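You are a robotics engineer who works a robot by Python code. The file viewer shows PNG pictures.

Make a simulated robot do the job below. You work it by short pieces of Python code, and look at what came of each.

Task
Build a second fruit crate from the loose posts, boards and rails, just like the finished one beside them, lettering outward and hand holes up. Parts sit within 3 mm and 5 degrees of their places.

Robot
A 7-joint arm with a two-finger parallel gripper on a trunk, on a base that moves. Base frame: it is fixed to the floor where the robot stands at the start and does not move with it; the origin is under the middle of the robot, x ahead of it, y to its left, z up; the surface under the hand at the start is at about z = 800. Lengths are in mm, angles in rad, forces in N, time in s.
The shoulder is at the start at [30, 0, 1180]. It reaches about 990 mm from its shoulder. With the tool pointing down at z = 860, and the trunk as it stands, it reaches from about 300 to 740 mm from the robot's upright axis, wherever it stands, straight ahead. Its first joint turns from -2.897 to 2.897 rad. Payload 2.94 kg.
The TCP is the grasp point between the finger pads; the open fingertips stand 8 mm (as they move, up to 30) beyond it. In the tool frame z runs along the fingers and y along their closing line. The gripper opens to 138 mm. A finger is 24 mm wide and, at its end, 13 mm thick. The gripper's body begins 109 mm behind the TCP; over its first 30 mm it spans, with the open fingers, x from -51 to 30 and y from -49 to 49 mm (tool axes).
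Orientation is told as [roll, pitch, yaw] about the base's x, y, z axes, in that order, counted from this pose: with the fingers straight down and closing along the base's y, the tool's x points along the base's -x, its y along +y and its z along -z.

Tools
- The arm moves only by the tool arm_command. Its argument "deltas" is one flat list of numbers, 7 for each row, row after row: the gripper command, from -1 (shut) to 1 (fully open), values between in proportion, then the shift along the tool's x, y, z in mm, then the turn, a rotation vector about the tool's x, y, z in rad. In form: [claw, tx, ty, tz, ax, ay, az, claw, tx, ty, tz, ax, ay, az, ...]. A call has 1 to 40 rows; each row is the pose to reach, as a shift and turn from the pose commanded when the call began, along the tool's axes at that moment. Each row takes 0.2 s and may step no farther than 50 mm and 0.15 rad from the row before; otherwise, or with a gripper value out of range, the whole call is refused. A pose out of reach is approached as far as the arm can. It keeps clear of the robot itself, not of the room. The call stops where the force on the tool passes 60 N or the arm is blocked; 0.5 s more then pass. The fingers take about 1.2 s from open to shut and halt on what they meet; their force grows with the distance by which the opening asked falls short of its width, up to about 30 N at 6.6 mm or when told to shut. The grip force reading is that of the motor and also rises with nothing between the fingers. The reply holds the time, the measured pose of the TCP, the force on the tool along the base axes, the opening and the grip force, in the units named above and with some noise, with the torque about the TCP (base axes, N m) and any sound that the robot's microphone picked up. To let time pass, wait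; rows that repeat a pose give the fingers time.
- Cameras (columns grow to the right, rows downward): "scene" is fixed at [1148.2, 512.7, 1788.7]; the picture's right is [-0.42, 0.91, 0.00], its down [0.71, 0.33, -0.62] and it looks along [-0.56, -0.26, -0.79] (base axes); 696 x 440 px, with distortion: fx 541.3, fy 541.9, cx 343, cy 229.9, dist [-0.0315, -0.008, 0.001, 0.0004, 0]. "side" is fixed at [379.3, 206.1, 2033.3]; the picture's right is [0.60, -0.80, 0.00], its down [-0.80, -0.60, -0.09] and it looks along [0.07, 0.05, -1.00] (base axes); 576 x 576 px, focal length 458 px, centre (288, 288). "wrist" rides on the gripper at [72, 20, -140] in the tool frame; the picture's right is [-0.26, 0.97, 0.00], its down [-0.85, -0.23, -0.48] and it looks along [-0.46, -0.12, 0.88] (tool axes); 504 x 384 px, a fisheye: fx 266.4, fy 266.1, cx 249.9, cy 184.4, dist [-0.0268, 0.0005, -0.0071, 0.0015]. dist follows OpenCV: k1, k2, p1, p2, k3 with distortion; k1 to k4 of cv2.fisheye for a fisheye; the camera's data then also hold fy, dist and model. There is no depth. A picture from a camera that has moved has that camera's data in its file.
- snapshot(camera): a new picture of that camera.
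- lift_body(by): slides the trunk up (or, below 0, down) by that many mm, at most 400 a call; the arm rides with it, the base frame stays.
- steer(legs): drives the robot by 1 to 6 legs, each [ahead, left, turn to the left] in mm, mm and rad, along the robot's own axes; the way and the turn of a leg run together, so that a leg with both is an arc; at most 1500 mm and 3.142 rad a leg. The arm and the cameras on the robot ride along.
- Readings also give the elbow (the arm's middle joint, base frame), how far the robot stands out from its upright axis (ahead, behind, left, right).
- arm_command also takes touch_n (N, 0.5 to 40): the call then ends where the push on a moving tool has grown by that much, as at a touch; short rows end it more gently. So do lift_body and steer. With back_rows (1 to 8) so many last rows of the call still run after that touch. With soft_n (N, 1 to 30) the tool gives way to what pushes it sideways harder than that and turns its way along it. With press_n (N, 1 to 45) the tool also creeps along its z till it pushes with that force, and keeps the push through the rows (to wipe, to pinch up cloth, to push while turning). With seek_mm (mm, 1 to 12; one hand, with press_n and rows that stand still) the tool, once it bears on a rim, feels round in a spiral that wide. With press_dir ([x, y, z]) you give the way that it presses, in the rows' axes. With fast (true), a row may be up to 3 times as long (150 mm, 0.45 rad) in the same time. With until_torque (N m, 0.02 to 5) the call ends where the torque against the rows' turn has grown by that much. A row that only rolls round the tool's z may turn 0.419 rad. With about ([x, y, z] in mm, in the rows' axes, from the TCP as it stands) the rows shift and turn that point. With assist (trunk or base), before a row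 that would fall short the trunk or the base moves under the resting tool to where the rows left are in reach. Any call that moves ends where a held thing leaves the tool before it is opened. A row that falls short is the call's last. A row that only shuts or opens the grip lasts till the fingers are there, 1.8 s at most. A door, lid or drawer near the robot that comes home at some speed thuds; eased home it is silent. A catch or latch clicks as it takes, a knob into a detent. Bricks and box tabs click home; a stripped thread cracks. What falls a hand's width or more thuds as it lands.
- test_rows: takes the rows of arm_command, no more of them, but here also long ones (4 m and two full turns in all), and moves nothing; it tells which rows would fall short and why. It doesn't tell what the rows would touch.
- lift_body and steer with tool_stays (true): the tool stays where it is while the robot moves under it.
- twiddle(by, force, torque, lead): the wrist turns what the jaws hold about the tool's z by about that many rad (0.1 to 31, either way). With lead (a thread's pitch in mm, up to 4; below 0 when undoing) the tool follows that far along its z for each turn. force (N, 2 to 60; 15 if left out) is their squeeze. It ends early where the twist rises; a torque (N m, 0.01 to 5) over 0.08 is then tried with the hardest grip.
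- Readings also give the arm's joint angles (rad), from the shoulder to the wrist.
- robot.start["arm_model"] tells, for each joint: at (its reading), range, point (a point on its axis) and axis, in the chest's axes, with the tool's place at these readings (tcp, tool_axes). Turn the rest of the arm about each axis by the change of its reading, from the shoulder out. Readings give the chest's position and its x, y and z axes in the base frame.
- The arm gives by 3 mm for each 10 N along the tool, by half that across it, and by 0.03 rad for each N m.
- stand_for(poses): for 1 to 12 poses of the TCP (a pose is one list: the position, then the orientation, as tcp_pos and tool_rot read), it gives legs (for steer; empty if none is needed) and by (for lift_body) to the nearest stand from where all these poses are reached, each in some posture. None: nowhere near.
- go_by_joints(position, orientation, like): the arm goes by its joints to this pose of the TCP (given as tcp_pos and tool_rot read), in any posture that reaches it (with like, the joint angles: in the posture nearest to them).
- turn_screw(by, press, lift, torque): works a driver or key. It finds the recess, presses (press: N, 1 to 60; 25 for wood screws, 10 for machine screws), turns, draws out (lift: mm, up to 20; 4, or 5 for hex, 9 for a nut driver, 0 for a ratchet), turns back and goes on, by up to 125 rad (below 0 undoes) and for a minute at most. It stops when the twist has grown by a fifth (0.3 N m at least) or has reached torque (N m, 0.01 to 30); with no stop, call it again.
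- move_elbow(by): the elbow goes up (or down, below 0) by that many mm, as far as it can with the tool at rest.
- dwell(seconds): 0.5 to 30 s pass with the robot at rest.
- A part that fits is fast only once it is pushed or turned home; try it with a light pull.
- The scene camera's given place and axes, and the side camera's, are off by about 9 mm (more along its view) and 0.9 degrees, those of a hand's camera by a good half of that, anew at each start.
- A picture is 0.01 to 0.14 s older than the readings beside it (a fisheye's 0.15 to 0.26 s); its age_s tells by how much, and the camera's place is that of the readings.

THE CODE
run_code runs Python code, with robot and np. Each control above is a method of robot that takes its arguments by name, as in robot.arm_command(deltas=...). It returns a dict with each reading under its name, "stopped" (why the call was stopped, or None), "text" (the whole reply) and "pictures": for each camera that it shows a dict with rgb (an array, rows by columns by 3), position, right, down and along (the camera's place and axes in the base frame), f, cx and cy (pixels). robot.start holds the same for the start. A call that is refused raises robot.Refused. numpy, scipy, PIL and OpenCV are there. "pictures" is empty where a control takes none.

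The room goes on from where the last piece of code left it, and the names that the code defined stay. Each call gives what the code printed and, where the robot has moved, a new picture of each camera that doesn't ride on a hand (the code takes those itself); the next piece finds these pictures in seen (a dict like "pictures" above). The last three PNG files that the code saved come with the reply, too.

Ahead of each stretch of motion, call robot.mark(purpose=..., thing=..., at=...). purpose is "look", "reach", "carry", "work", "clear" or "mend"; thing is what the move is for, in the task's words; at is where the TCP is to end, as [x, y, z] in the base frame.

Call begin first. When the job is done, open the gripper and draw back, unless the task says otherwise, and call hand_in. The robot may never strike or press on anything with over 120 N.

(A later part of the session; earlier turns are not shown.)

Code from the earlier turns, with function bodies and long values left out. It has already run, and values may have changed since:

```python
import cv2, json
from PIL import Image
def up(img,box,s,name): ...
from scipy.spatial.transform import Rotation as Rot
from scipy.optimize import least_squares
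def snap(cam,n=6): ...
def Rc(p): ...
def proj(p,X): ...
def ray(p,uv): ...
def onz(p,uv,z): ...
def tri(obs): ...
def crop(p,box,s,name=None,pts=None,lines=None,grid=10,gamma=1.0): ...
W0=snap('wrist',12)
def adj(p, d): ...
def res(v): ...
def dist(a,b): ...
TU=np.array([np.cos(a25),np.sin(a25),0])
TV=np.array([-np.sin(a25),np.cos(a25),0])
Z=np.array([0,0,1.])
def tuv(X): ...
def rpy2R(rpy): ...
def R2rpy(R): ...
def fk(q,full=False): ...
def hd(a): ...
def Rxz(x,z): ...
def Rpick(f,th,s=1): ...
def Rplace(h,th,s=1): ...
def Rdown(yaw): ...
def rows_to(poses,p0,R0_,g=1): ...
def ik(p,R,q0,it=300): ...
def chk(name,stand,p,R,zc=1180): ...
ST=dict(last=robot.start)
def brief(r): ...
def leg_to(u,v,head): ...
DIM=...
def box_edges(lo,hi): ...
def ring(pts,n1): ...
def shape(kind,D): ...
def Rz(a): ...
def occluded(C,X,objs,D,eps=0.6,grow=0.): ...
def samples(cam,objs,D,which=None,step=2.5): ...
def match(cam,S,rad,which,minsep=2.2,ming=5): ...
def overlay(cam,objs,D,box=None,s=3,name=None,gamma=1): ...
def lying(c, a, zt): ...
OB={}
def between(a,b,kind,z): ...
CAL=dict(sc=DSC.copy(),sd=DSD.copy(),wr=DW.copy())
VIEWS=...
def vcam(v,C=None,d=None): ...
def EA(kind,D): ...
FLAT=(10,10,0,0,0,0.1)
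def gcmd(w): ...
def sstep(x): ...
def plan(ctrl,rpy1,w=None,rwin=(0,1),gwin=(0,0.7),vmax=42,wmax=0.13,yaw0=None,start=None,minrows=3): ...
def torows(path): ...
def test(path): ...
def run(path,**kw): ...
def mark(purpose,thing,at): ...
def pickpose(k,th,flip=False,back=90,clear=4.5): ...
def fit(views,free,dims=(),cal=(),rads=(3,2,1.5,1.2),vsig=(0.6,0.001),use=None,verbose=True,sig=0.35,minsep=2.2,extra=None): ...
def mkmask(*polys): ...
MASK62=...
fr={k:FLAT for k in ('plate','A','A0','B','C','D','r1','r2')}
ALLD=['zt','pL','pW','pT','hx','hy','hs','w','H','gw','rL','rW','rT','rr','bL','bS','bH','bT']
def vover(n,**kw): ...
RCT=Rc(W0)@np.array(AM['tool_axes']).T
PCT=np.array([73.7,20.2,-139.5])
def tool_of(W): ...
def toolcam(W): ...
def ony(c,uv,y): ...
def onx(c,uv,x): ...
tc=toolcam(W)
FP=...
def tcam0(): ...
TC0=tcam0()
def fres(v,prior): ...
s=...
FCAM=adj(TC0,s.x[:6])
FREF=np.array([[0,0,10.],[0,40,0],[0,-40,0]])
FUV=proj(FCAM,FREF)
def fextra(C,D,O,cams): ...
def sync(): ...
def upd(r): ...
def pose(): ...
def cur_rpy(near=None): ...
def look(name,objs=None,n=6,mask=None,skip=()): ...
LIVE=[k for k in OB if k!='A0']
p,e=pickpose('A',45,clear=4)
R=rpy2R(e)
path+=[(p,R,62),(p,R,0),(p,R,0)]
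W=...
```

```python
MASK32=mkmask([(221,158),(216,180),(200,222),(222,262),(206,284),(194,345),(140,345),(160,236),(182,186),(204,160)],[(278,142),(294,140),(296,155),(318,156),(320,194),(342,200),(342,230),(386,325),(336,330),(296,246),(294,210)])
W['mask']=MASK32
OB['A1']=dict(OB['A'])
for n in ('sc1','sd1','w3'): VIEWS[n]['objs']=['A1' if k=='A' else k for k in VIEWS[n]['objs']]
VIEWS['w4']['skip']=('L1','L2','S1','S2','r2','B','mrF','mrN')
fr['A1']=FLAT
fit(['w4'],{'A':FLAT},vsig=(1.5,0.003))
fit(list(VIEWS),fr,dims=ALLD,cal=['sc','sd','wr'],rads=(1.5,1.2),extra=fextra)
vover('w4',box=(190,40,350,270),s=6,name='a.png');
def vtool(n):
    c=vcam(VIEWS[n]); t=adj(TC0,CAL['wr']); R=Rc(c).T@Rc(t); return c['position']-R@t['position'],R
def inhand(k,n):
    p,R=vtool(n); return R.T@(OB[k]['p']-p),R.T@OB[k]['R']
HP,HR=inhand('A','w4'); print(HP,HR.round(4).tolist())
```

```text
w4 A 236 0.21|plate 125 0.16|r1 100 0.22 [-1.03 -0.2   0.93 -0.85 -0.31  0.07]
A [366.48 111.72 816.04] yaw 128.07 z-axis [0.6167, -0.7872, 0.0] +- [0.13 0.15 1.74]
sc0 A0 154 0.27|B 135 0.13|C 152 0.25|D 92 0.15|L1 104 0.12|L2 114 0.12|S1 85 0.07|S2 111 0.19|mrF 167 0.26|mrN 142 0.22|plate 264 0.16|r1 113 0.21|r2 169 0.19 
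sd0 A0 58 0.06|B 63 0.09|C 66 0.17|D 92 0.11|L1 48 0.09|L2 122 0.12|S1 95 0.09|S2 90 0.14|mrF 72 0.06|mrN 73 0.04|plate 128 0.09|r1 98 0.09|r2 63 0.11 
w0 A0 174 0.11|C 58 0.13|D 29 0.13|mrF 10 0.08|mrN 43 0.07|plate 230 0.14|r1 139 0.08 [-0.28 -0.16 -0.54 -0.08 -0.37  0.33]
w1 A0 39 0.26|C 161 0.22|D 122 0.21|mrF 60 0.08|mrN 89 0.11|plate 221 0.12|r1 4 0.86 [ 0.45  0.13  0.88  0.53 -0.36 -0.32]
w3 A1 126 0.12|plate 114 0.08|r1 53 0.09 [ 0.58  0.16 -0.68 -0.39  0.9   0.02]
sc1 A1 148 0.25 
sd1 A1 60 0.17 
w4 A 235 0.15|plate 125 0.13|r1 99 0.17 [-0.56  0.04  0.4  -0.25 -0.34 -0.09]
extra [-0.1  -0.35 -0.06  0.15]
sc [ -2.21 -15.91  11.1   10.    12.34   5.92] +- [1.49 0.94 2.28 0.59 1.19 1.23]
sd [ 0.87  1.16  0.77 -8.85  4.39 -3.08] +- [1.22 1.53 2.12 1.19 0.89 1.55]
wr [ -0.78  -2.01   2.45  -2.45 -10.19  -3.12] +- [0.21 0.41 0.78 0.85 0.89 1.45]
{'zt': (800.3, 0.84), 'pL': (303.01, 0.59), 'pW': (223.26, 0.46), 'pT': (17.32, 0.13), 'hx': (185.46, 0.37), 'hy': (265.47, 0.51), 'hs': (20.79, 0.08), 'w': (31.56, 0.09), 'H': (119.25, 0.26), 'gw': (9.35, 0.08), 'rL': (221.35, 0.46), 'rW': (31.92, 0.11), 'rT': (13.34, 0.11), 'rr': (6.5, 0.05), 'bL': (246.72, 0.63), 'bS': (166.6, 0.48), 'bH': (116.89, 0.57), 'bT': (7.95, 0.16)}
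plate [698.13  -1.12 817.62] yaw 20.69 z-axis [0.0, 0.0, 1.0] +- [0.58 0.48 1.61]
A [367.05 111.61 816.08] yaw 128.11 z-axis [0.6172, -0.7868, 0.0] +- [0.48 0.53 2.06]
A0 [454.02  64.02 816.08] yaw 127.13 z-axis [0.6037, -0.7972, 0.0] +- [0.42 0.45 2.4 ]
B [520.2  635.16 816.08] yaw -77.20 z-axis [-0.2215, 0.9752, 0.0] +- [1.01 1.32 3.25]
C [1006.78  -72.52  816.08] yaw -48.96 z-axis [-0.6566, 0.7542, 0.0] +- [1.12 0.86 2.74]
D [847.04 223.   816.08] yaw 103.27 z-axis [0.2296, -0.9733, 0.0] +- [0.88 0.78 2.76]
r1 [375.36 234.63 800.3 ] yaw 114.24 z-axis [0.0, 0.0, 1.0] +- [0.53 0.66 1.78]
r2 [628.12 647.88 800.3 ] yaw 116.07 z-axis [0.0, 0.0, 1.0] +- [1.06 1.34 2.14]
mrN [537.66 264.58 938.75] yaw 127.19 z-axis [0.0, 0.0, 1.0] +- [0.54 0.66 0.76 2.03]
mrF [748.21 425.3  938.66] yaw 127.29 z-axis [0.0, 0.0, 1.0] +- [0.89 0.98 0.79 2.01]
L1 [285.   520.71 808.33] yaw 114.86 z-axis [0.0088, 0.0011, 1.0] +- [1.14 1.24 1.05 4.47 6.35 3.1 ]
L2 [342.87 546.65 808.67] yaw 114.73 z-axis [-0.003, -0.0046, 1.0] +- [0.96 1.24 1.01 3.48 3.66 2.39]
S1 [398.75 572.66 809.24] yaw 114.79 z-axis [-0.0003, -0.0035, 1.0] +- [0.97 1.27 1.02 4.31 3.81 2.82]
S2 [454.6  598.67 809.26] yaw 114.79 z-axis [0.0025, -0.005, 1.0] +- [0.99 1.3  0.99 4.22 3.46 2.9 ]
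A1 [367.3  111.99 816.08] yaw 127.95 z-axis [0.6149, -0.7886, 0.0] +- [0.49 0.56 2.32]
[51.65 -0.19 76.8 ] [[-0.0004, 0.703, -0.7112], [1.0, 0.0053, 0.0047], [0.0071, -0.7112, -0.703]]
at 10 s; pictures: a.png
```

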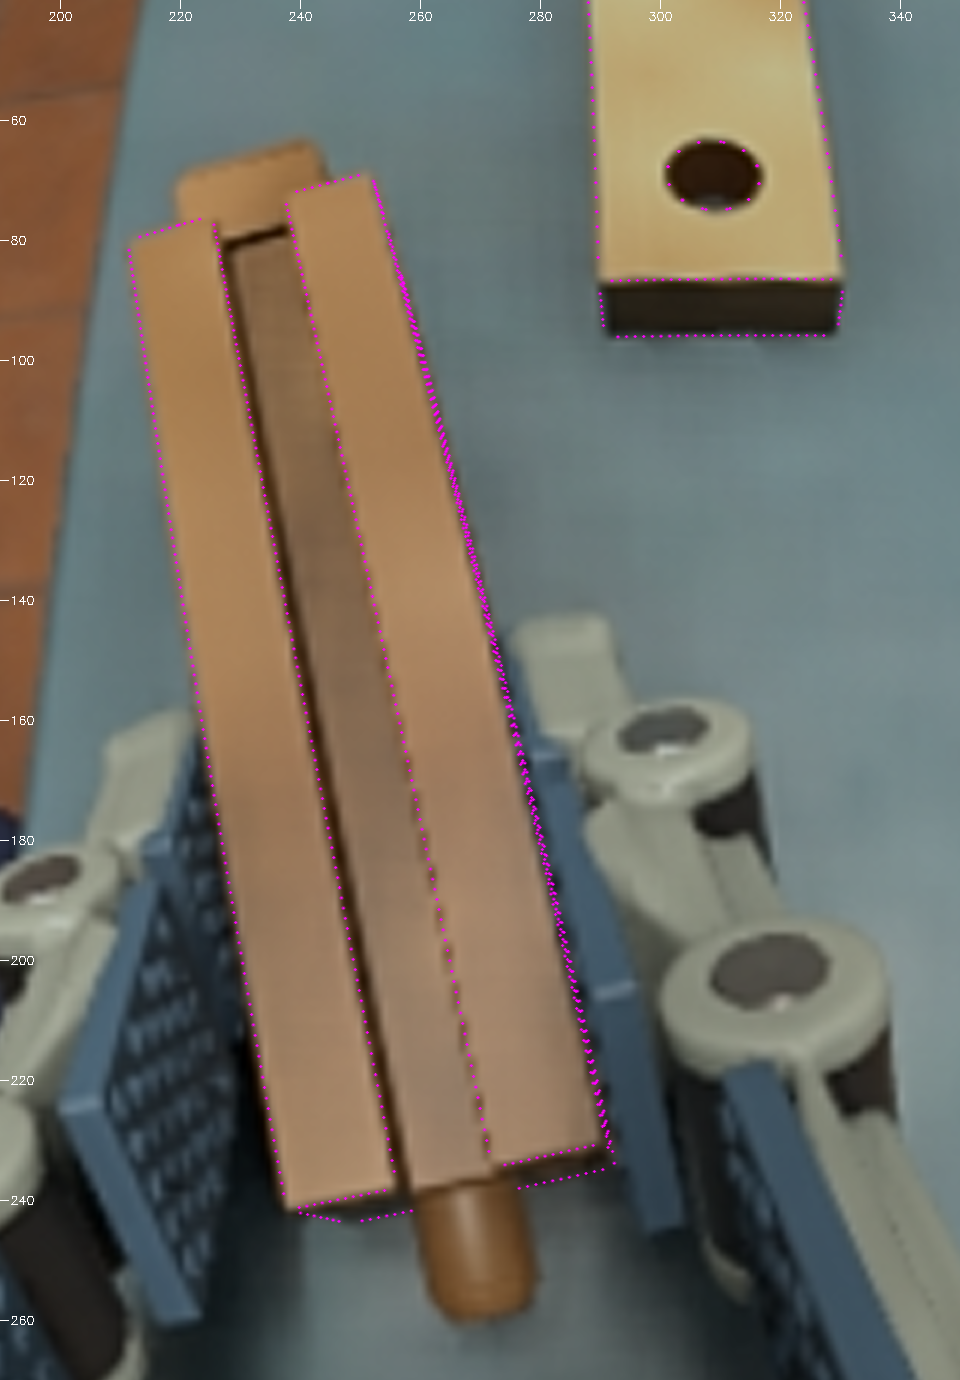

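```python
SG={'NR':(-1,-1),'FR':(1,-1),'FL':(1,1),'NL':(-1,1)}
def slot_post(c):
    pl=OB['plate']; U,V=pl['R'][:,0],pl['R'][:,1]; sx,sy=SG[c]
    h={'NR':V,'FR':-U,'FL':-V,'NL':U}[c]
    return pl['p']+U*sx*DIM['hx']/2+V*sy*DIM['hy']/2,np.stack([np.cross(h,Z),h,Z],1)
def tool_for(po,Ro,HP,HR):
    R=Ro@HR.T; e=R2rpy(R); e[2]=(e[2]-0.436+np.pi)%(2*np.pi)-np.pi+0.436; return po-R@HP,e
def simq(path):
    r=ST['last']; o=np.array(r['chest position']); Rb=np.array(r['chest axes']).T; q=np.array(r['joint angles']); Q=[]
    for p,R,w in path:
        p=Rb.T@(p-o); R=Rb.T@R
        for i in range(15):
            pp,RR,ps,ax=fk(q,True); e=np.r_[(p-pp)/300,Rot.from_matrix(R@RR.T).as_rotvec()]
            J=np.vstack([np.cross(ax,pp-ps).T/300,ax.T]); q=q+0.5*J.T@np.linalg.solve(J@J.T+1e-4*np.eye(6),e)
        Q.append(q.copy())
    return np.array(Q)
po,Ro=slot_post('FR'); pT,eT=tool_for(po,Ro,HP,HR); print(po,pT,eT)
p0=pose()[0]
path=plan([p0+Z*110,(p0+pT)/2+Z*130,pT+Z*110,pT+Z*30],eT,rwin=(0.06,0.92))
print(simq(path)[::2]); 
print(np.array([np.r_[tuv(p+R@(HP-HR[:,2]*16))[0],tuv(p-R[:,2]*272)[0]] for p,R,w in path])[::2])
test(path)
```

```text
[831.78 -92.52 817.62] [814.77 -99.3  908.34] [ 0.01 -0.79  0.36]
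[[ 0.55  0.84  0.17  2.44  0.96  0.6  -0.05]
 [ 0.36  0.56  0.07  2.42  0.73  0.7   0.23]
 [ 0.2   0.41 -0.01  2.34  0.48  0.74  0.42]
 [ 0.11  0.33 -0.07  2.28  0.27  0.71  0.5 ]
 [ 0.05  0.29 -0.11  2.25  0.09  0.62  0.5 ]
 [ 0.05  0.27 -0.14  2.26 -0.04  0.46  0.43]
 [ 0.14  0.28 -0.12  2.29 -0.09  0.21  0.25]
 [ 0.54  0.35  0.18  2.3  -0.14 -0.07  0.02]
 [ 0.87  0.54  0.4   2.27 -0.43 -0.34 -0.04]
 [ 0.87  0.65  0.37  2.22 -0.46 -0.43 -0.09]]
[[ 378.47  -39.92  834.57  443.74 -330.67 1046.27]
 [ 392.28  -73.42  870.82  481.6  -317.26 1128.06]
 [ 416.93 -122.48  882.99  516.25 -301.17 1186.  ]
 [ 449.47 -177.02  887.07  536.2  -288.58 1224.18]
 [ 489.57 -233.65  887.56  541.95 -284.13 1245.78]
 [ 536.65 -289.46  886.16  536.48 -292.11 1251.67]
 [ 589.39 -341.74  883.12  524.34 -315.39 1241.84]
 [ 645.59 -388.1   876.93  510.75 -354.71 1215.03]
 [ 701.24 -425.5   859.77  499.74 -407.45 1164.21]
 [ 714.75 -435.38  831.62  503.43 -421.72 1129.56]]
19 rows: every row is in reach
at 10 s; pictures: scene, side
```

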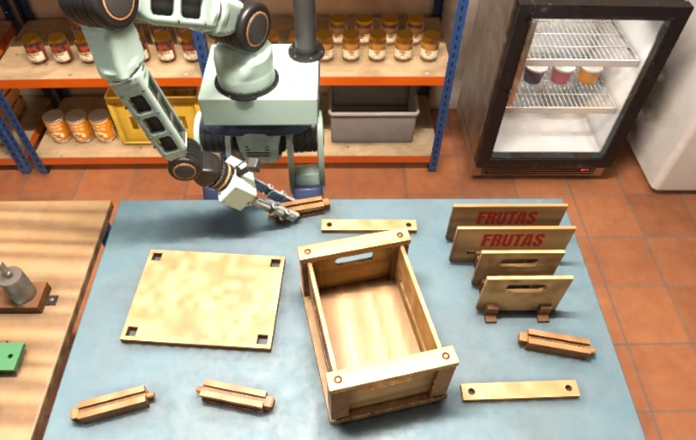

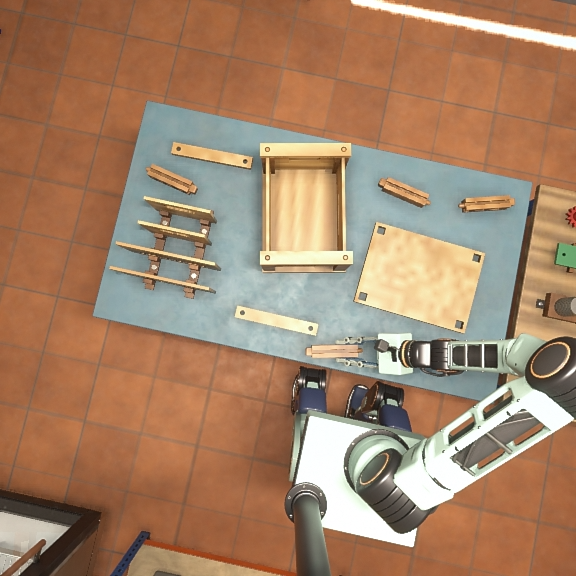

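```python
mark('carry','post',pT); run(path)
OB['A2']=dict(OB['A']); VIEWS['w4']['objs']=['A2' if k=='A' else k for k in VIEWS['w4']['objs']]; fr['A2']=FLAT; del fr['A']
def held(k):
    p,R=pose(); OB[k]=dict(kind=OB[k]['kind'],p=p+R@HP,R=R@HR)
held('A')
W=look('w5',mask=MASK32,skip=('L1','L2','S1','S2','r2','B')); vover('w5',name='a.png');
```

```text
{'stopped': None, 't': 14.0, 'tcp_pos': [815.8, -99.6, 936.2], 'tool_rot': [0.011, -0.785, 0.361], 'ft_force': [0.0, 0.3, 0.1], 'ft_torque': [-0.01, 0.03, 0.01], 'width': 32.3, 'finger_force': 29.1, 'joint angles': [0.871, 0.661, 0.367, 2.213, -0.476, -0.417, -0.079]}
["joints allow a turn about the tool's z of: [5.585, -4.887]"]
off [ 1.74 -0.52 -0.69] [3.06 6.14 1.93]
at 14 s; pictures: scene, side, a.png
```

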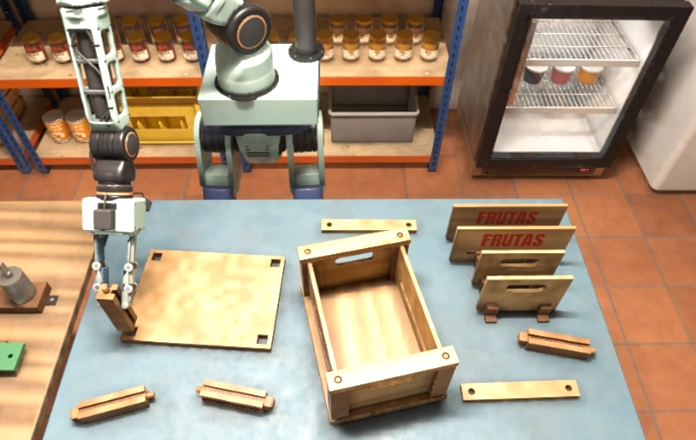

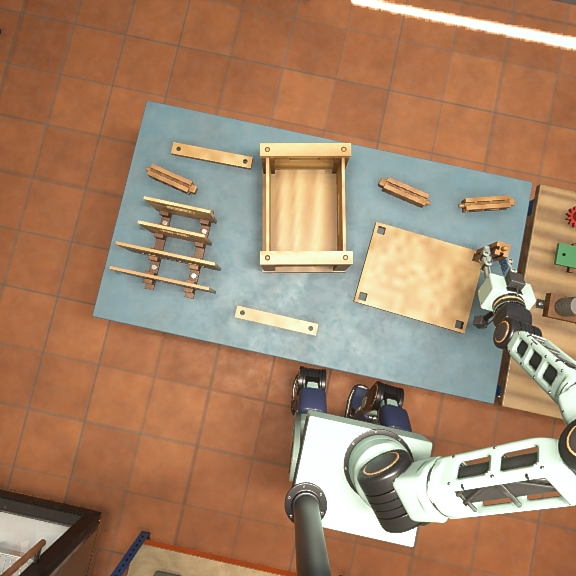

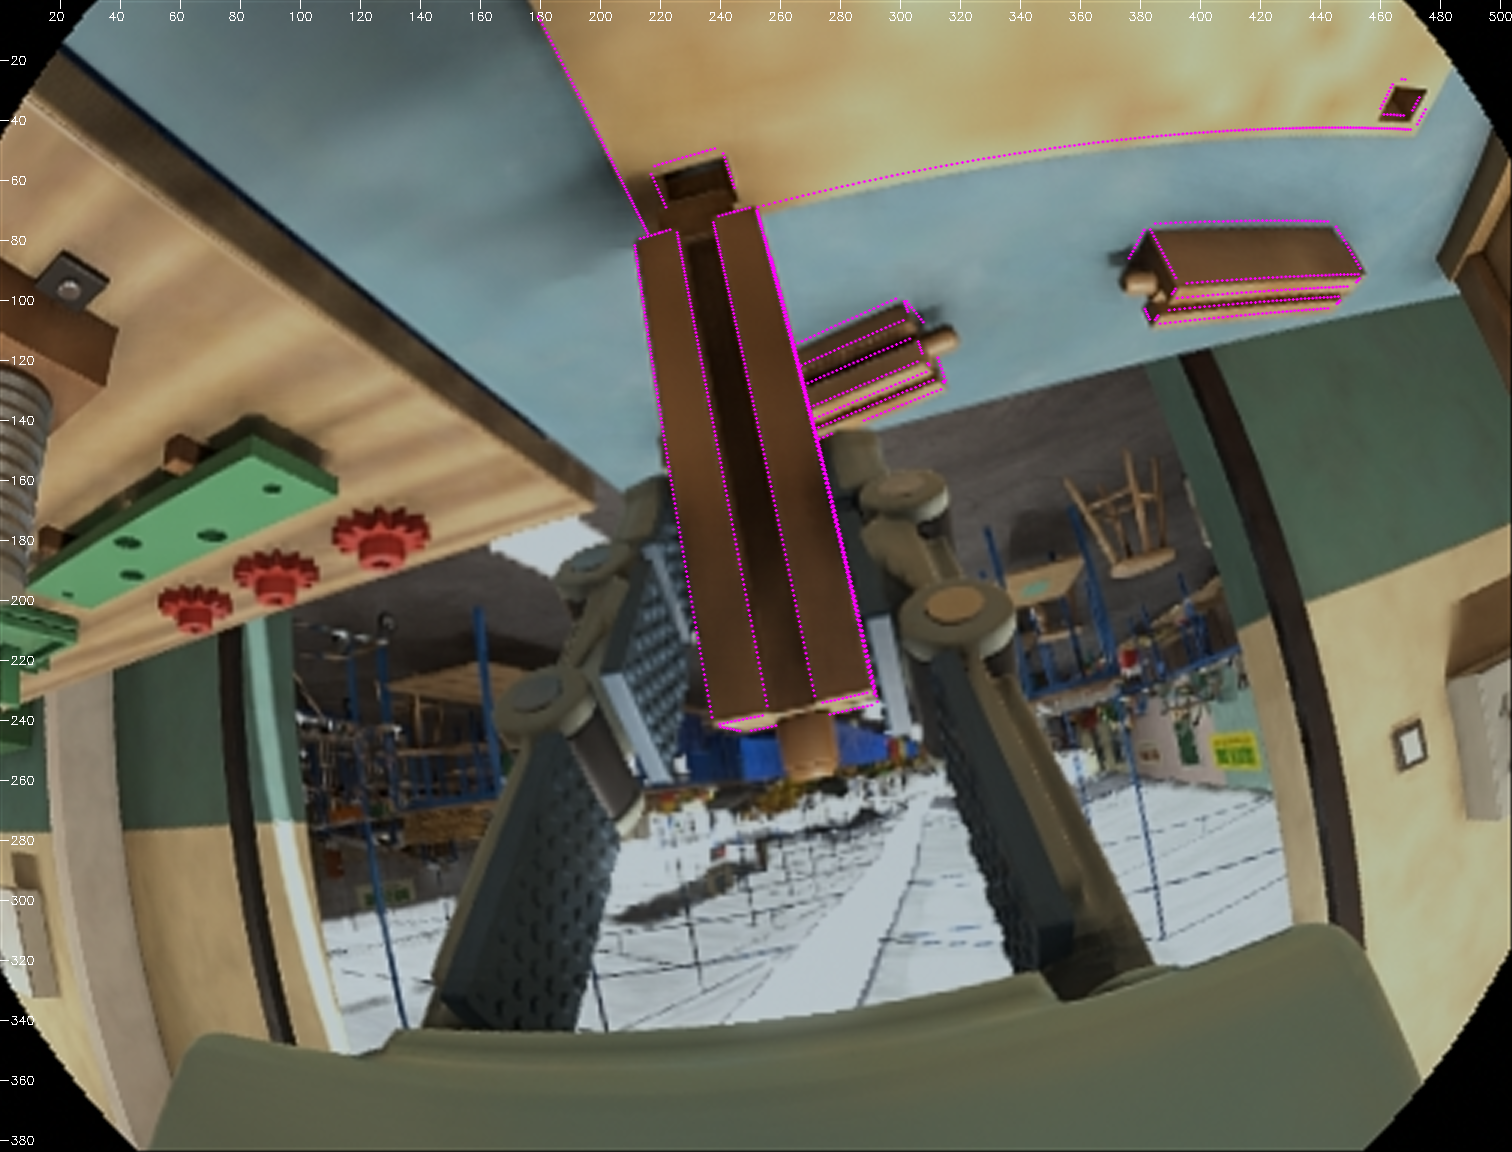

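```python
VIEWS['w5']['skip']=('L1','L2','S1','S2','r2','B','A','mrN','mrF')
fit(['w5'],{},vsig=(3,0.004),rads=(4,3,2,1.5))
p,R=vtool('w5'); print('tool by view',p,'by reading',pose()[0], Rot.from_matrix(R@pose()[1].T).as_rotvec()*1e3)
OB['A']=dict(kind='post',p=p+R@HP,R=R@HR); print(OB['A']['p']-po,OB['A']['R'][:,2].round(4).tolist())
fit(list(VIEWS),fr,dims=ALLD,cal=['sc','sd','wr'],rads=(1.5,1.2),extra=fextra)
HP,HR=inhand('A2','w4'); p,R=vtool('w5'); OB['A']=dict(kind='post',p=p+R@HP,R=R@HR)
po,Ro=slot_post('FR'); print('post - hole',OB['A']['p']-po,OB['A']['R'][:,2].round(4).tolist(),'tool by view - reading',p-pose()[0])
TV_={}
def fixedviews(objs):
    VIEWS['sct']=dict(img=snap('scene',8),cal='sc',objs=objs); VIEWS['sdt']=dict(img=snap('side',8),cal='sd',objs=objs)
fixedviews(['plate','A'])
a=vover('sct',box=(85,275,165,355),s=10); b=vover('sdt',box=(450,220,530,300),s=10); Image.fromarray(np.hstack([a,b])).save('b.png')
vover('w5',box=(170,10,330,130),s=9,name='a.png',gamma=0.6);
```

```text
w5 C 111 0.22|D 149 0.17|plate 168 0.08 [-0.49 -2.5  -3.25 -4.29 -0.68 -1.68]
tool by view [ 812.97 -100.88  936.79] by reading [816.5  -99.82 937.65] [-1.07 -4.43 -0.95]
[-1.96 -1.38 28.43] [0.0017, -0.002, 1.0]
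sc0 A0 154 0.24|B 135 0.13|C 151 0.25|D 92 0.17|L1 104 0.12|L2 114 0.12|S1 85 0.07|S2 111 0.19|mrF 167 0.26|mrN 142 0.22|plate 264 0.17|r1 113 0.21|r2 169 0.19 
sd0 A0 58 0.07|B 63 0.09|C 66 0.17|D 92 0.12|L1 48 0.09|L2 122 0.12|S1 95 0.09|S2 90 0.14|mrF 72 0.06|mrN 73 0.04|plate 128 0.09|r1 98 0.09|r2 63 0.11 
w0 A0 174 0.10|C 56 0.13|D 29 0.16|mrF 10 0.09|mrN 43 0.06|plate 230 0.16|r1 139 0.08 [-0.37  0.33 -0.36  0.   -0.52  0.41]
w1 A0 39 0.29|C 161 0.20|D 122 0.21|mrF 60 0.09|mrN 89 0.11|plate 222 0.12|r1 4 0.89 [ 0.48  0.87  1.16  0.56 -0.41 -0.21]
w3 A1 125 0.11|plate 114 0.08|r1 52 0.09 [ 0.67 -0.04 -0.74 -0.18  0.9   0.02]
sc1 A1 148 0.23 
sd1 A1 60 0.17 
w4 A2 235 0.18|plate 125 0.15|r1 100 0.18 [-0.67 -0.2   0.57 -0.12 -0.46 -0.19]
w5 C 109 0.18|D 148 0.16|plate 167 0.09 [-0.27 -0.59 -0.9  -0.66  0.16 -0.74]
extra [ 0.06 -0.89  1.38  0.58]
sc [ -0.78 -16.37   7.9   10.09  11.25   4.61] +- [1.26 0.87 1.78 0.59 0.99 0.95]
sd [ 0.46  1.64 -2.43 -8.36  4.47 -4.79] +- [1.21 1.51 1.68 1.18 0.88 1.18]
wr [-0.87 -1.87  1.03 -3.38 -9.79 -4.62] +- [0.2  0.38 0.54 0.77 0.8  1.04]
{'zt': (801.15, 0.69), 'pL': (303.52, 0.51), 'pW': (223.72, 0.4), 'pT': (17.52, 0.11), 'hx': (185.89, 0.32), 'hy': (265.87, 0.45), 'hs': (20.81, 0.07), 'w': (31.55, 0.07), 'H': (119.48, 0.22), 'gw': (9.29, 0.08), 'rL': (221.81, 0.4), 'rW': (31.98, 0.1), 'rT': (13.36, 0.11), 'rr': (6.52, 0.05), 'bL': (247.24, 0.58), 'bS': (166.96, 0.45), 'bH': (117.07, 0.56), 'bT': (7.97, 0.16)}
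plate [698.9   -0.93 818.67] yaw 20.80 z-axis [0.0, 0.0, 1.0] +- [0.47 0.39 1.22]
A0 [454.15  63.95 816.93] yaw 127.23 z-axis [0.605, -0.7962, 0.0] +- [0.4  0.44 2.19]
B [519.53 636.3  816.93] yaw -77.10 z-axis [-0.2232, 0.9748, 0.0] +- [0.77 1.2  3.09]
C [1008.37  -72.05  816.93] yaw -48.83 z-axis [-0.6582, 0.7528, 0.0] +- [0.92 0.61 2.37]
D [847.73 223.86 816.93] yaw 103.39 z-axis [0.2316, -0.9728, 0.0] +- [0.65 0.68 2.19]
r1 [375.08 234.68 801.15] yaw 114.34 z-axis [0.0, 0.0, 1.0] +- [0.49 0.61 1.47]
r2 [627.67 649.21 801.15] yaw 116.17 z-axis [0.0, 0.0, 1.0] +- [0.76 1.22 1.88]
mrN [537.56 264.97 939.77] yaw 127.28 z-axis [0.0, 0.0, 1.0] +- [0.43 0.63 0.59 1.75]
mrF [748.33 426.39 939.68] yaw 127.39 z-axis [0.0, 0.0, 1.0] +- [0.63 0.91 0.61 1.74]
L1 [284.06 521.21 809.17] yaw 114.95 z-axis [0.0082, 0.001, 1.0] +- [1.05 1.11 0.93 4.48 6.35 2.94]
L2 [341.96 547.3  809.49] yaw 114.83 z-axis [-0.0033, -0.0047, 1.0] +- [0.83 1.11 0.88 3.47 3.65 2.16]
S1 [397.95 573.46 810.05] yaw 114.88 z-axis [-0.0009, -0.0036, 1.0] +- [0.81 1.15 0.9  4.31 3.82 2.63]
S2 [453.85 599.6  810.07] yaw 114.89 z-axis [0.002, -0.0049, 1.0] +- [0.79 1.18 0.86 4.22 3.46 2.72]
A1 [367.17 111.8  816.93] yaw 128.03 z-axis [0.6161, -0.7876, 0.0] +- [0.48 0.53 2.1 ]
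A2 [366.95 111.41 816.93] yaw 128.19 z-axis [0.6183, -0.786, 0.0] +- [0.47 0.51 1.85]
post - hole [-1.74 -1.37 28.37] [0.0047, -0.0014, 1.0] tool by view - reading [-0.96 -0.38 -0.23]
at 14 s; pictures: b.png, a.png
```

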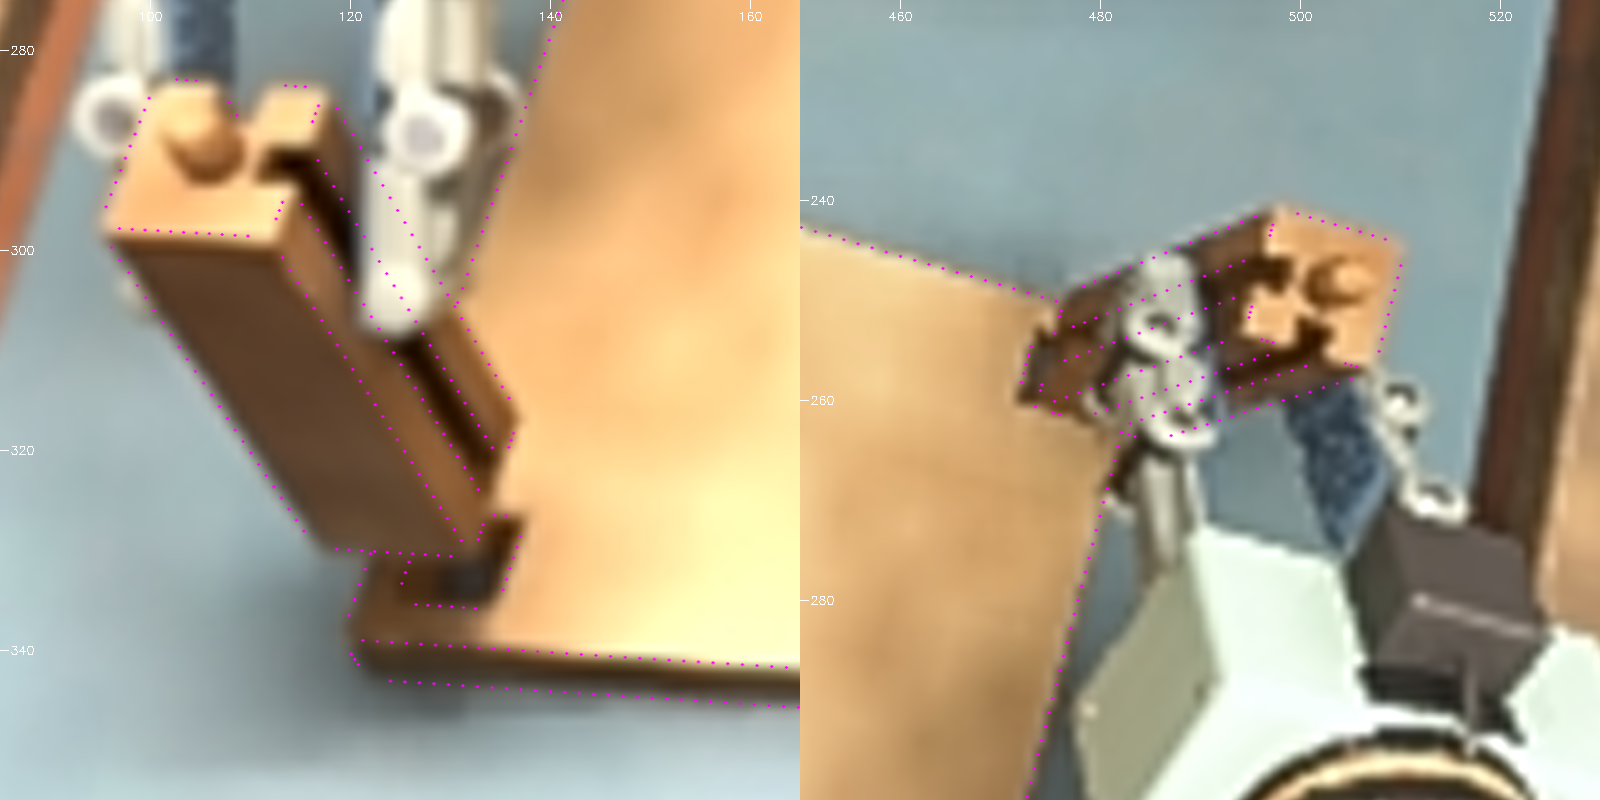

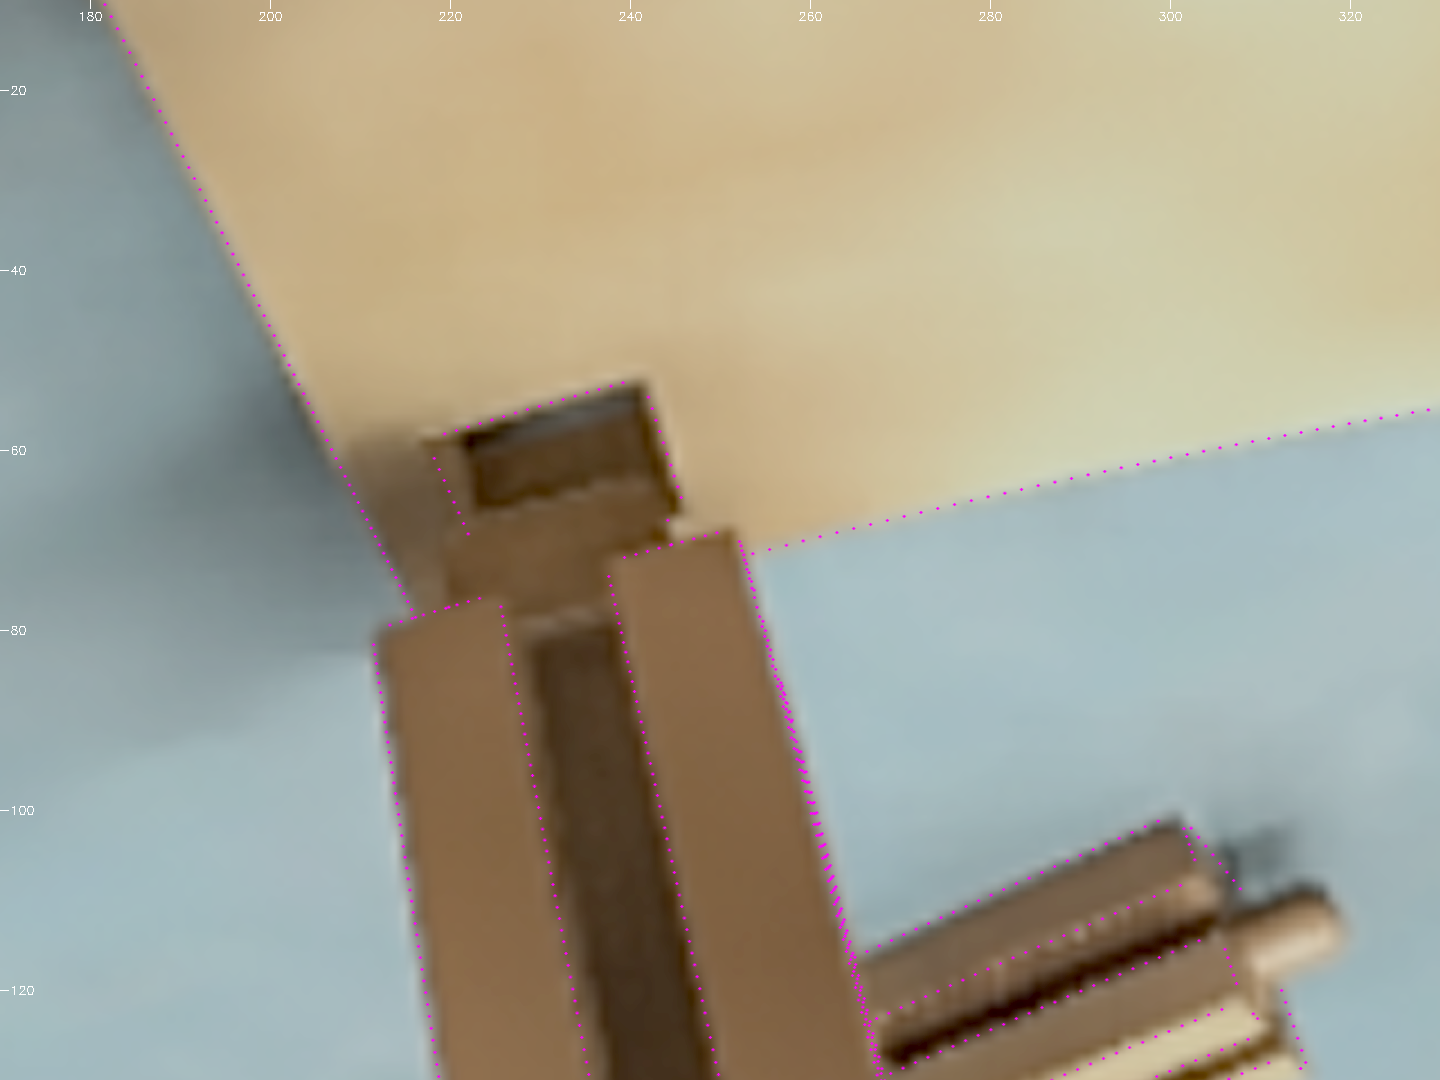

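```python
keep=dict(OB['A'])
m=np.zeros((440,696),np.uint8); cv2.fillPoly(m,[np.array([(119,270),(140,270),(132,310),(119,310)])],1); VIEWS['sct']['img']['mask']=m
m=np.zeros((576,576),np.uint8); cv2.fillPoly(m,[np.array([(480,244),(492,244),(495,270),(476,270)])],1); VIEWS['sdt']['img']['mask']=m
fit(['sct','sdt'],{'A':(3,3,3,0,0,0)},rads=(2,1.5))
print('by fixed cams',OB['A']['p']-po)
off=0.5*(keep['p']+OB['A']['p'])-po
del VIEWS['sct'],VIEWS['sdt']
def descend(shift,depth,R1=None,first=8,step=4.5):
    p0,Ra=pose(); R1=Ra if R1 is None else R1; out=[]; w=ST['g']
    out.append((p0+shift*0.6-Z*first*0.4,R1,w)); out.append((p0+shift-Z*first,R1,w))
    n=int(np.ceil((depth-first)/step))
    for i in range(1,n+1): out.append((p0+shift-Z*(first+(depth-first)*i/n),R1,w))
    return out
path=descend(-np.r_[off[:2],0],off[2]+3,first=6)
print(off)
mark('carry','post',pose()[0]-off); r=run(path,touch_n=8)
held('A'); print(OB['A']['p']-po)
W=look('w6',mask=MASK32,skip=('L1','L2','S1','S2','r2','B','A','mrN','mrF')); vover('w6',box=(170,10,330,130),s=9,name='a.png',gamma=0.6);
```

```text
sct A 81 0.18|plate 242 0.14 
sdt A 31 0.12|plate 108 0.08 
A [831.49 -92.92 846.44] yaw 110.82 z-axis [0.0047, -0.0014, 1.0] +- [0.11 0.18 0.33]
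by fixed cams [-1.5  -0.72 27.77]
[-1.62 -1.04 28.07]
{'stopped': "stopped in row 8: the force on the tool changed by as much as was asked; the commanded pose now lies on the row's line, as far along as the tool got", 't': 16.4, 'tcp_pos': [817.0, -97.8, 908.7], 'tool_rot': [0.008, -0.791, 0.36], 'ft_force': [0.3, -0.4, -0.2], 'ft_torque': [-0.01, -0.03, -0.01], 'width': 32.3, 'finger_force': 30.2, 'joint angles': [0.829, 0.735, 0.319, 2.196, -0.445, -0.48, -0.12]}
["joints allow a turn about the tool's z of: [5.585, -4.712]", "stopped in row 8: the force on the tool changed by as much as was asked; the commanded pose now lies on the row's line, as far along as the tool got"]
off [0.3  1.23 3.93] [-0.85 -3.32 -1.94]
[1.38 1.21 1.5 ]
at 16 s; pictures: scene, side, a.png
```

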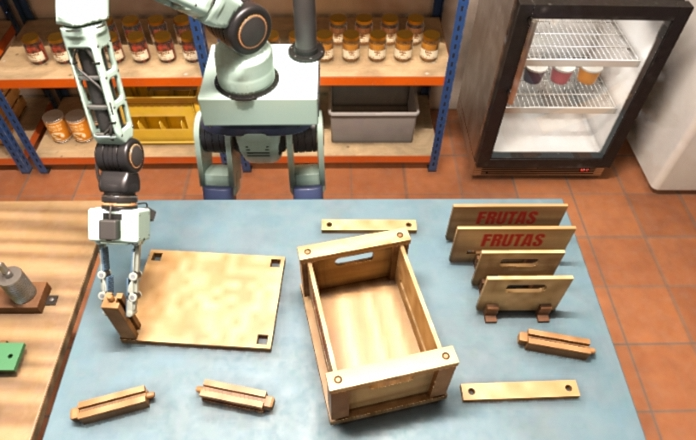

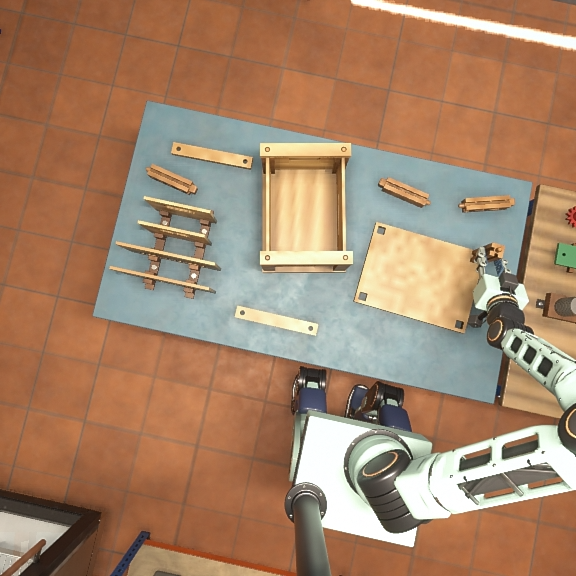

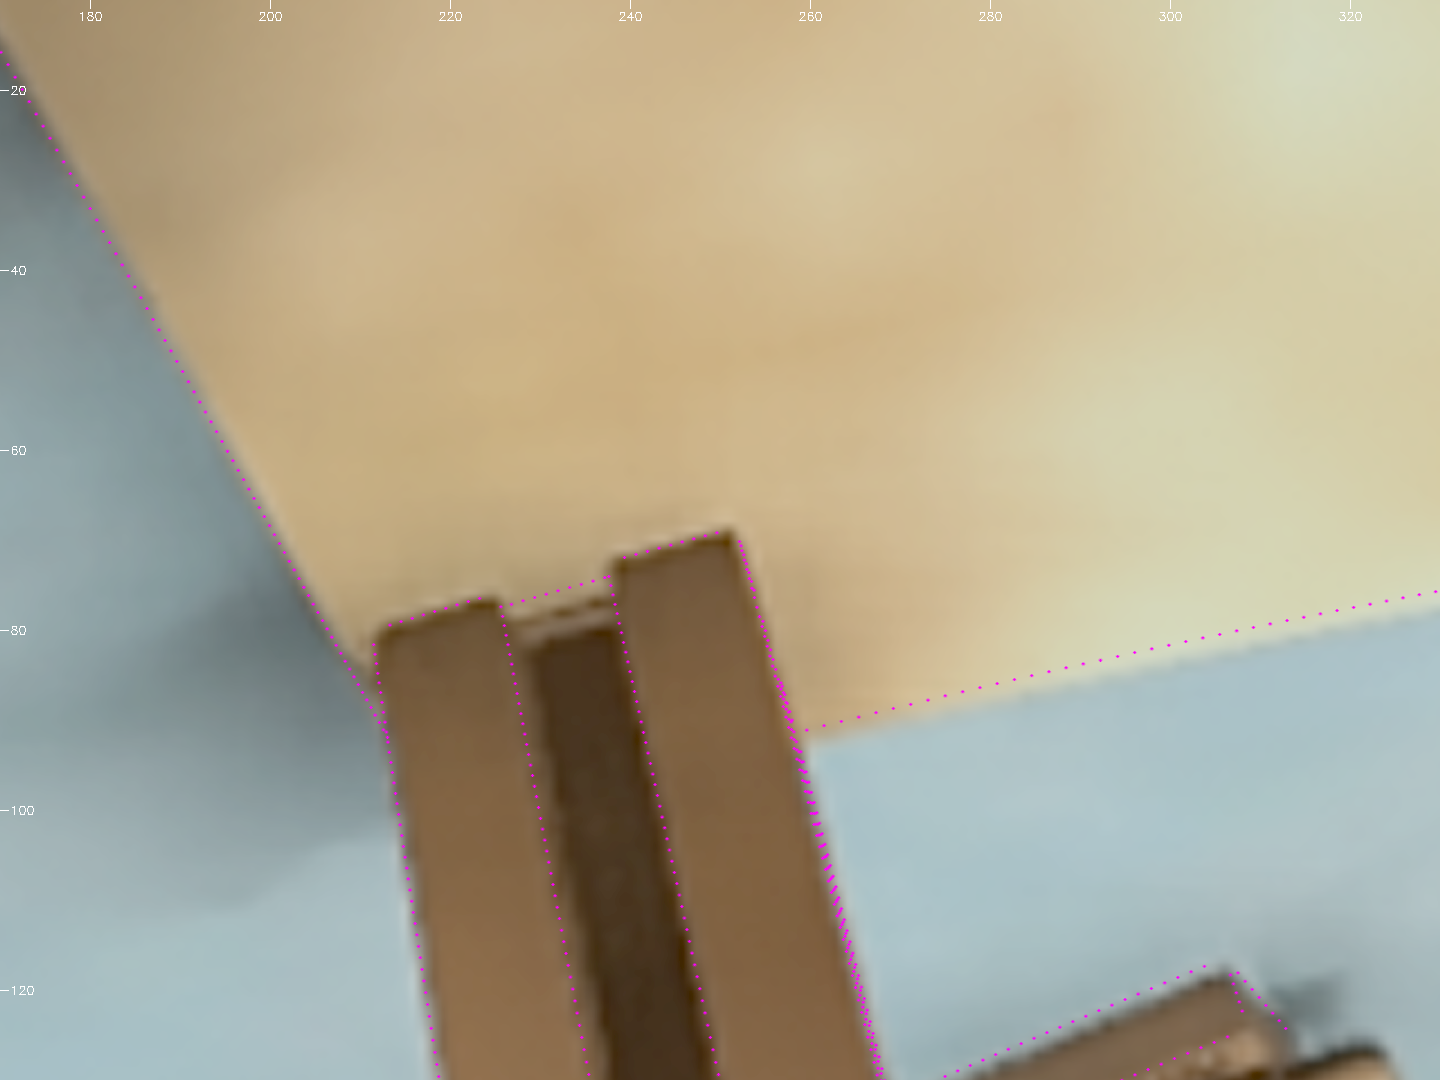

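```python
OB['A']=dict(kind='post',p=po.copy(),R=Ro.copy())
DIM['tl']=15.
def gridpts(lo,hi,n):
    g=np.stack(np.meshgrid(*[np.linspace(a,b,k) for a,b,k in zip(lo,hi,n)],indexing='ij'),-1).reshape(-1,3); return g
def handpts(w):
    tip=30 if w<65 else 30-22*((w-32)/106)**2; G={}
    f=[]
    for s in (-1,1):
        f.append(gridpts((-12,s*w/2,tip-75),(12,s*(w/2+13),tip),(3,2,8)))
        f.append(gridpts((-15,s*(w/2+5),tip-48),(15,s*(w/2+22),tip-30),(2,2,2)))
        f.append(gridpts((-16,s*(w/2+5),tip-92),(16,s*(w/2+26),tip-72),(2,2,2)))
        for t in np.linspace(0,1,5): f.append(gridpts((-14,s*((w/2+22)*(1-t)+42*t),(tip-85)*(1-t)-109*t),(14,s*((w/2+22)*(1-t)+42*t),(tip-85)*(1-t)-109*t),(2,1,1)))
    G['fing']=(np.vstack(f),0); G['body']=(gridpts((-51,-49,-175),(30,49,-109),(6,7,5)),0)
    G['cam']=(np.array([[80,22,-150.],[55,14,-180]]),24); G['wrist']=(np.array([[0,0,-190.],[0,0,-215],[0,0,-240]]),46); G['j6']=(np.array([[0,0,-272.]]),80)
    return G
def sdist(X,o):
    x=(X-o['p'])@o['R']; best=np.full(len(X),1e9)
    for lo,hi in (o['boxes'] if 'boxes' in o else shape(o['kind'],DIM)[1]):
        d=np.maximum(np.array(lo)-x,x-np.array(hi)); best=np.minimum(best,np.linalg.norm(np.maximum(d,0),axis=1)+np.minimum(d.max(1),0))
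    return best
def clearance(path,held=None,show=25,skiprows=0):
    obs={k:OB[k] for k in LIVE if k!=held}; obs['table']=dict(R=Rz(25),p=np.array([0,0,DIM['zt']]),boxes=[((348,-555,-40),(965,545,0))])
    obs['rack']=dict(R=Rz(25),p=np.array([0,0,DIM['zt']]),boxes=[((450,288,0),(700,316,36)),((450,396,0),(700,424,36))])
    Q=simq(path); r=ST['last']; o=np.array(r['chest position']); Rb=np.array(r['chest axes']).T; res={}
    for i,((p,R,w),q) in enumerate(zip(path,Q)):
        if i<skiprows: continue
        G={k:(X@R.T+p,rr) for k,(X,rr) in handpts(w if held is None else ST['last']['width']).items()}
        ps=fk(q,True)[2]@Rb.T+o; G['fore']=(np.linspace(ps[5],ps[3],8),60)
        if held:
            B=shape(OB[held]['kind'],DIM)[1]; X=np.vstack([gridpts(lo,hi,[max(2,int((b-a)/12)) for a,b in zip(lo,hi)]) for lo,hi in B]); G['held']=((X@HR.T+HP)@R.T+p,0)
        for g,(X,rr) in G.items():
            for k,ob in obs.items():
                d=sdist(X,ob).min()-rr
                if d<show: res.setdefault((g,k),[]).append((i,int(round(d))))
    for k,v in res.items(): print(k,v)
    print('q end',Q[-1],'q min',Q.min(0),'q max',Q.max(0))
p0,Ra=pose(); e0=cur_rpy()
pG,eG=pickpose('D',45,clear=4); RG=rpy2R(eG); pre=pG-RG[:,2]*60
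path=[(p0,Ra,54)]
ST['g']=54
path+=plan([p0-Ra[:,2]*150,(p0+pre)/2+Z*110+TV*50-TU*30,pre-RG[:,2]*20+Z*90,pre],eG,w=62,rwin=(0.12,0.9))
clearance(path); test(path)
```

```text
('fing', 'A') [(0, 11), (1, 10), (2, 4), (3, 16), (4, 23), (5, 24)]
('fing', 'D') [(23, 21)]
q end [ 0.33  1.3  -0.11  0.9   0.93  1.29  0.97] q min [-0.1   0.39 -0.37  0.9  -0.48 -0.48 -0.12] q max [0.9  1.3  0.37 2.33 0.93 1.4  0.98]
24 rows: every row is in reach
at 16 s; pictures: scene, side
```

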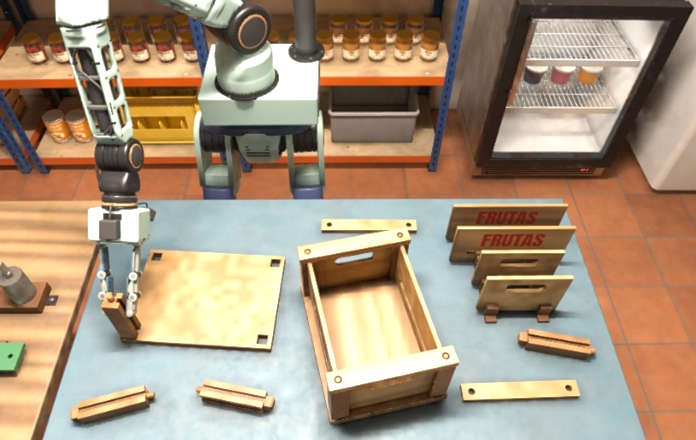

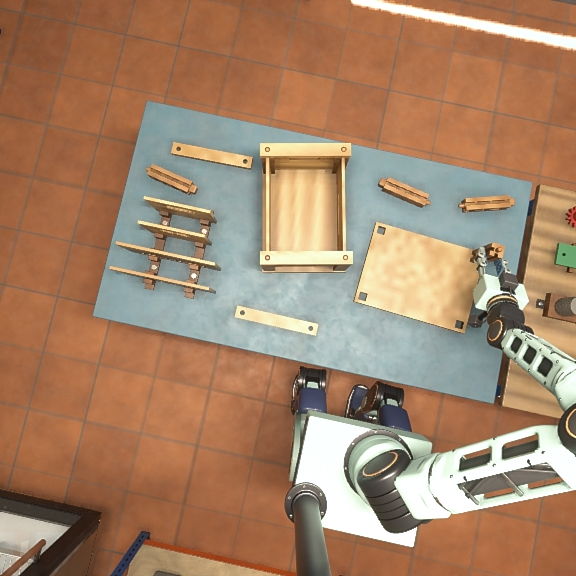

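```python
def release(dirv,dist,w,thing,g0=None):
    p0,Ra=pose(); e0=cur_rpy(); ST['g']=w
    path=[(p0,Ra,w)]+plan([p0+dirv*dist],e0,vmax=32)
    mark('clear',thing,path[-1][0]); return run(path)
release(-Ra[:,2],62,58,'post')
p0,Ra=pose()
path=plan([p0-Ra[:,2]*30+Z*40+TV*20,(p0+pre)/2+Z*90+TV*50-TU*20,pre-RG[:,2]*20+Z*90,pre],eG,w=62,rwin=(0.03,0.9))
path.append(path[-1])
clearance(path)
if test(path):
    mark('reach','far middle post',pG); run(path)
    W=look('w7',mask=MASK62,skip=('L1','L2','S1','S2','r2','B')); vover('w7',name='a.png')
```

```text
{'stopped': None, 't': 18.6, 'tcp_pos': [776.8, -112.7, 951.5], 'tool_rot': [0.009, -0.788, 0.362], 'ft_force': [0.1, -0.1, 0.8], 'ft_torque': [-0.01, 0.0, 0.02], 'width': 58.8, 'finger_force': 0.1, 'joint angles': [0.944, 0.571, 0.38, 2.34, -0.534, -0.459, -0.051]}
["joints allow a turn about the tool's z of: [5.585, -4.712]"]
off [-0.74  0.57 -2.43] [-1.73  2.06  0.47]
('fing', 'A') [(0, 23)]
('fing', 'D') [(21, 21), (22, 21)]
q end [ 0.35  1.3  -0.06  0.9   0.88  1.28  0.98] q min [-0.04  0.37 -0.32  0.9  -0.49 -0.41 -0.03] q max [0.93 1.3  0.39 2.36 0.88 1.38 0.99]
23 rows: every row is in reach
{'stopped': None, 't': 23.6, 'tcp_pos': [878.9, 95.5, 878.0], 'tool_rot': [0.005, 0.786, -1.329], 'ft_force': [-0.9, -0.3, 0.1], 'ft_torque': [-0.01, 0.01, -0.03], 'width': 61.8, 'finger_force': 0.1, 'joint angles': [0.354, 1.293, -0.063, 0.899, 0.881, 1.278, 0.977]}
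["joints allow a turn about the tool's z of: [2.094, -4.363]"]
off [-0.9   0.74  0.1 ] [ 2.38 -2.1   2.46]
at 24 s; pictures: scene, side, a.png
```

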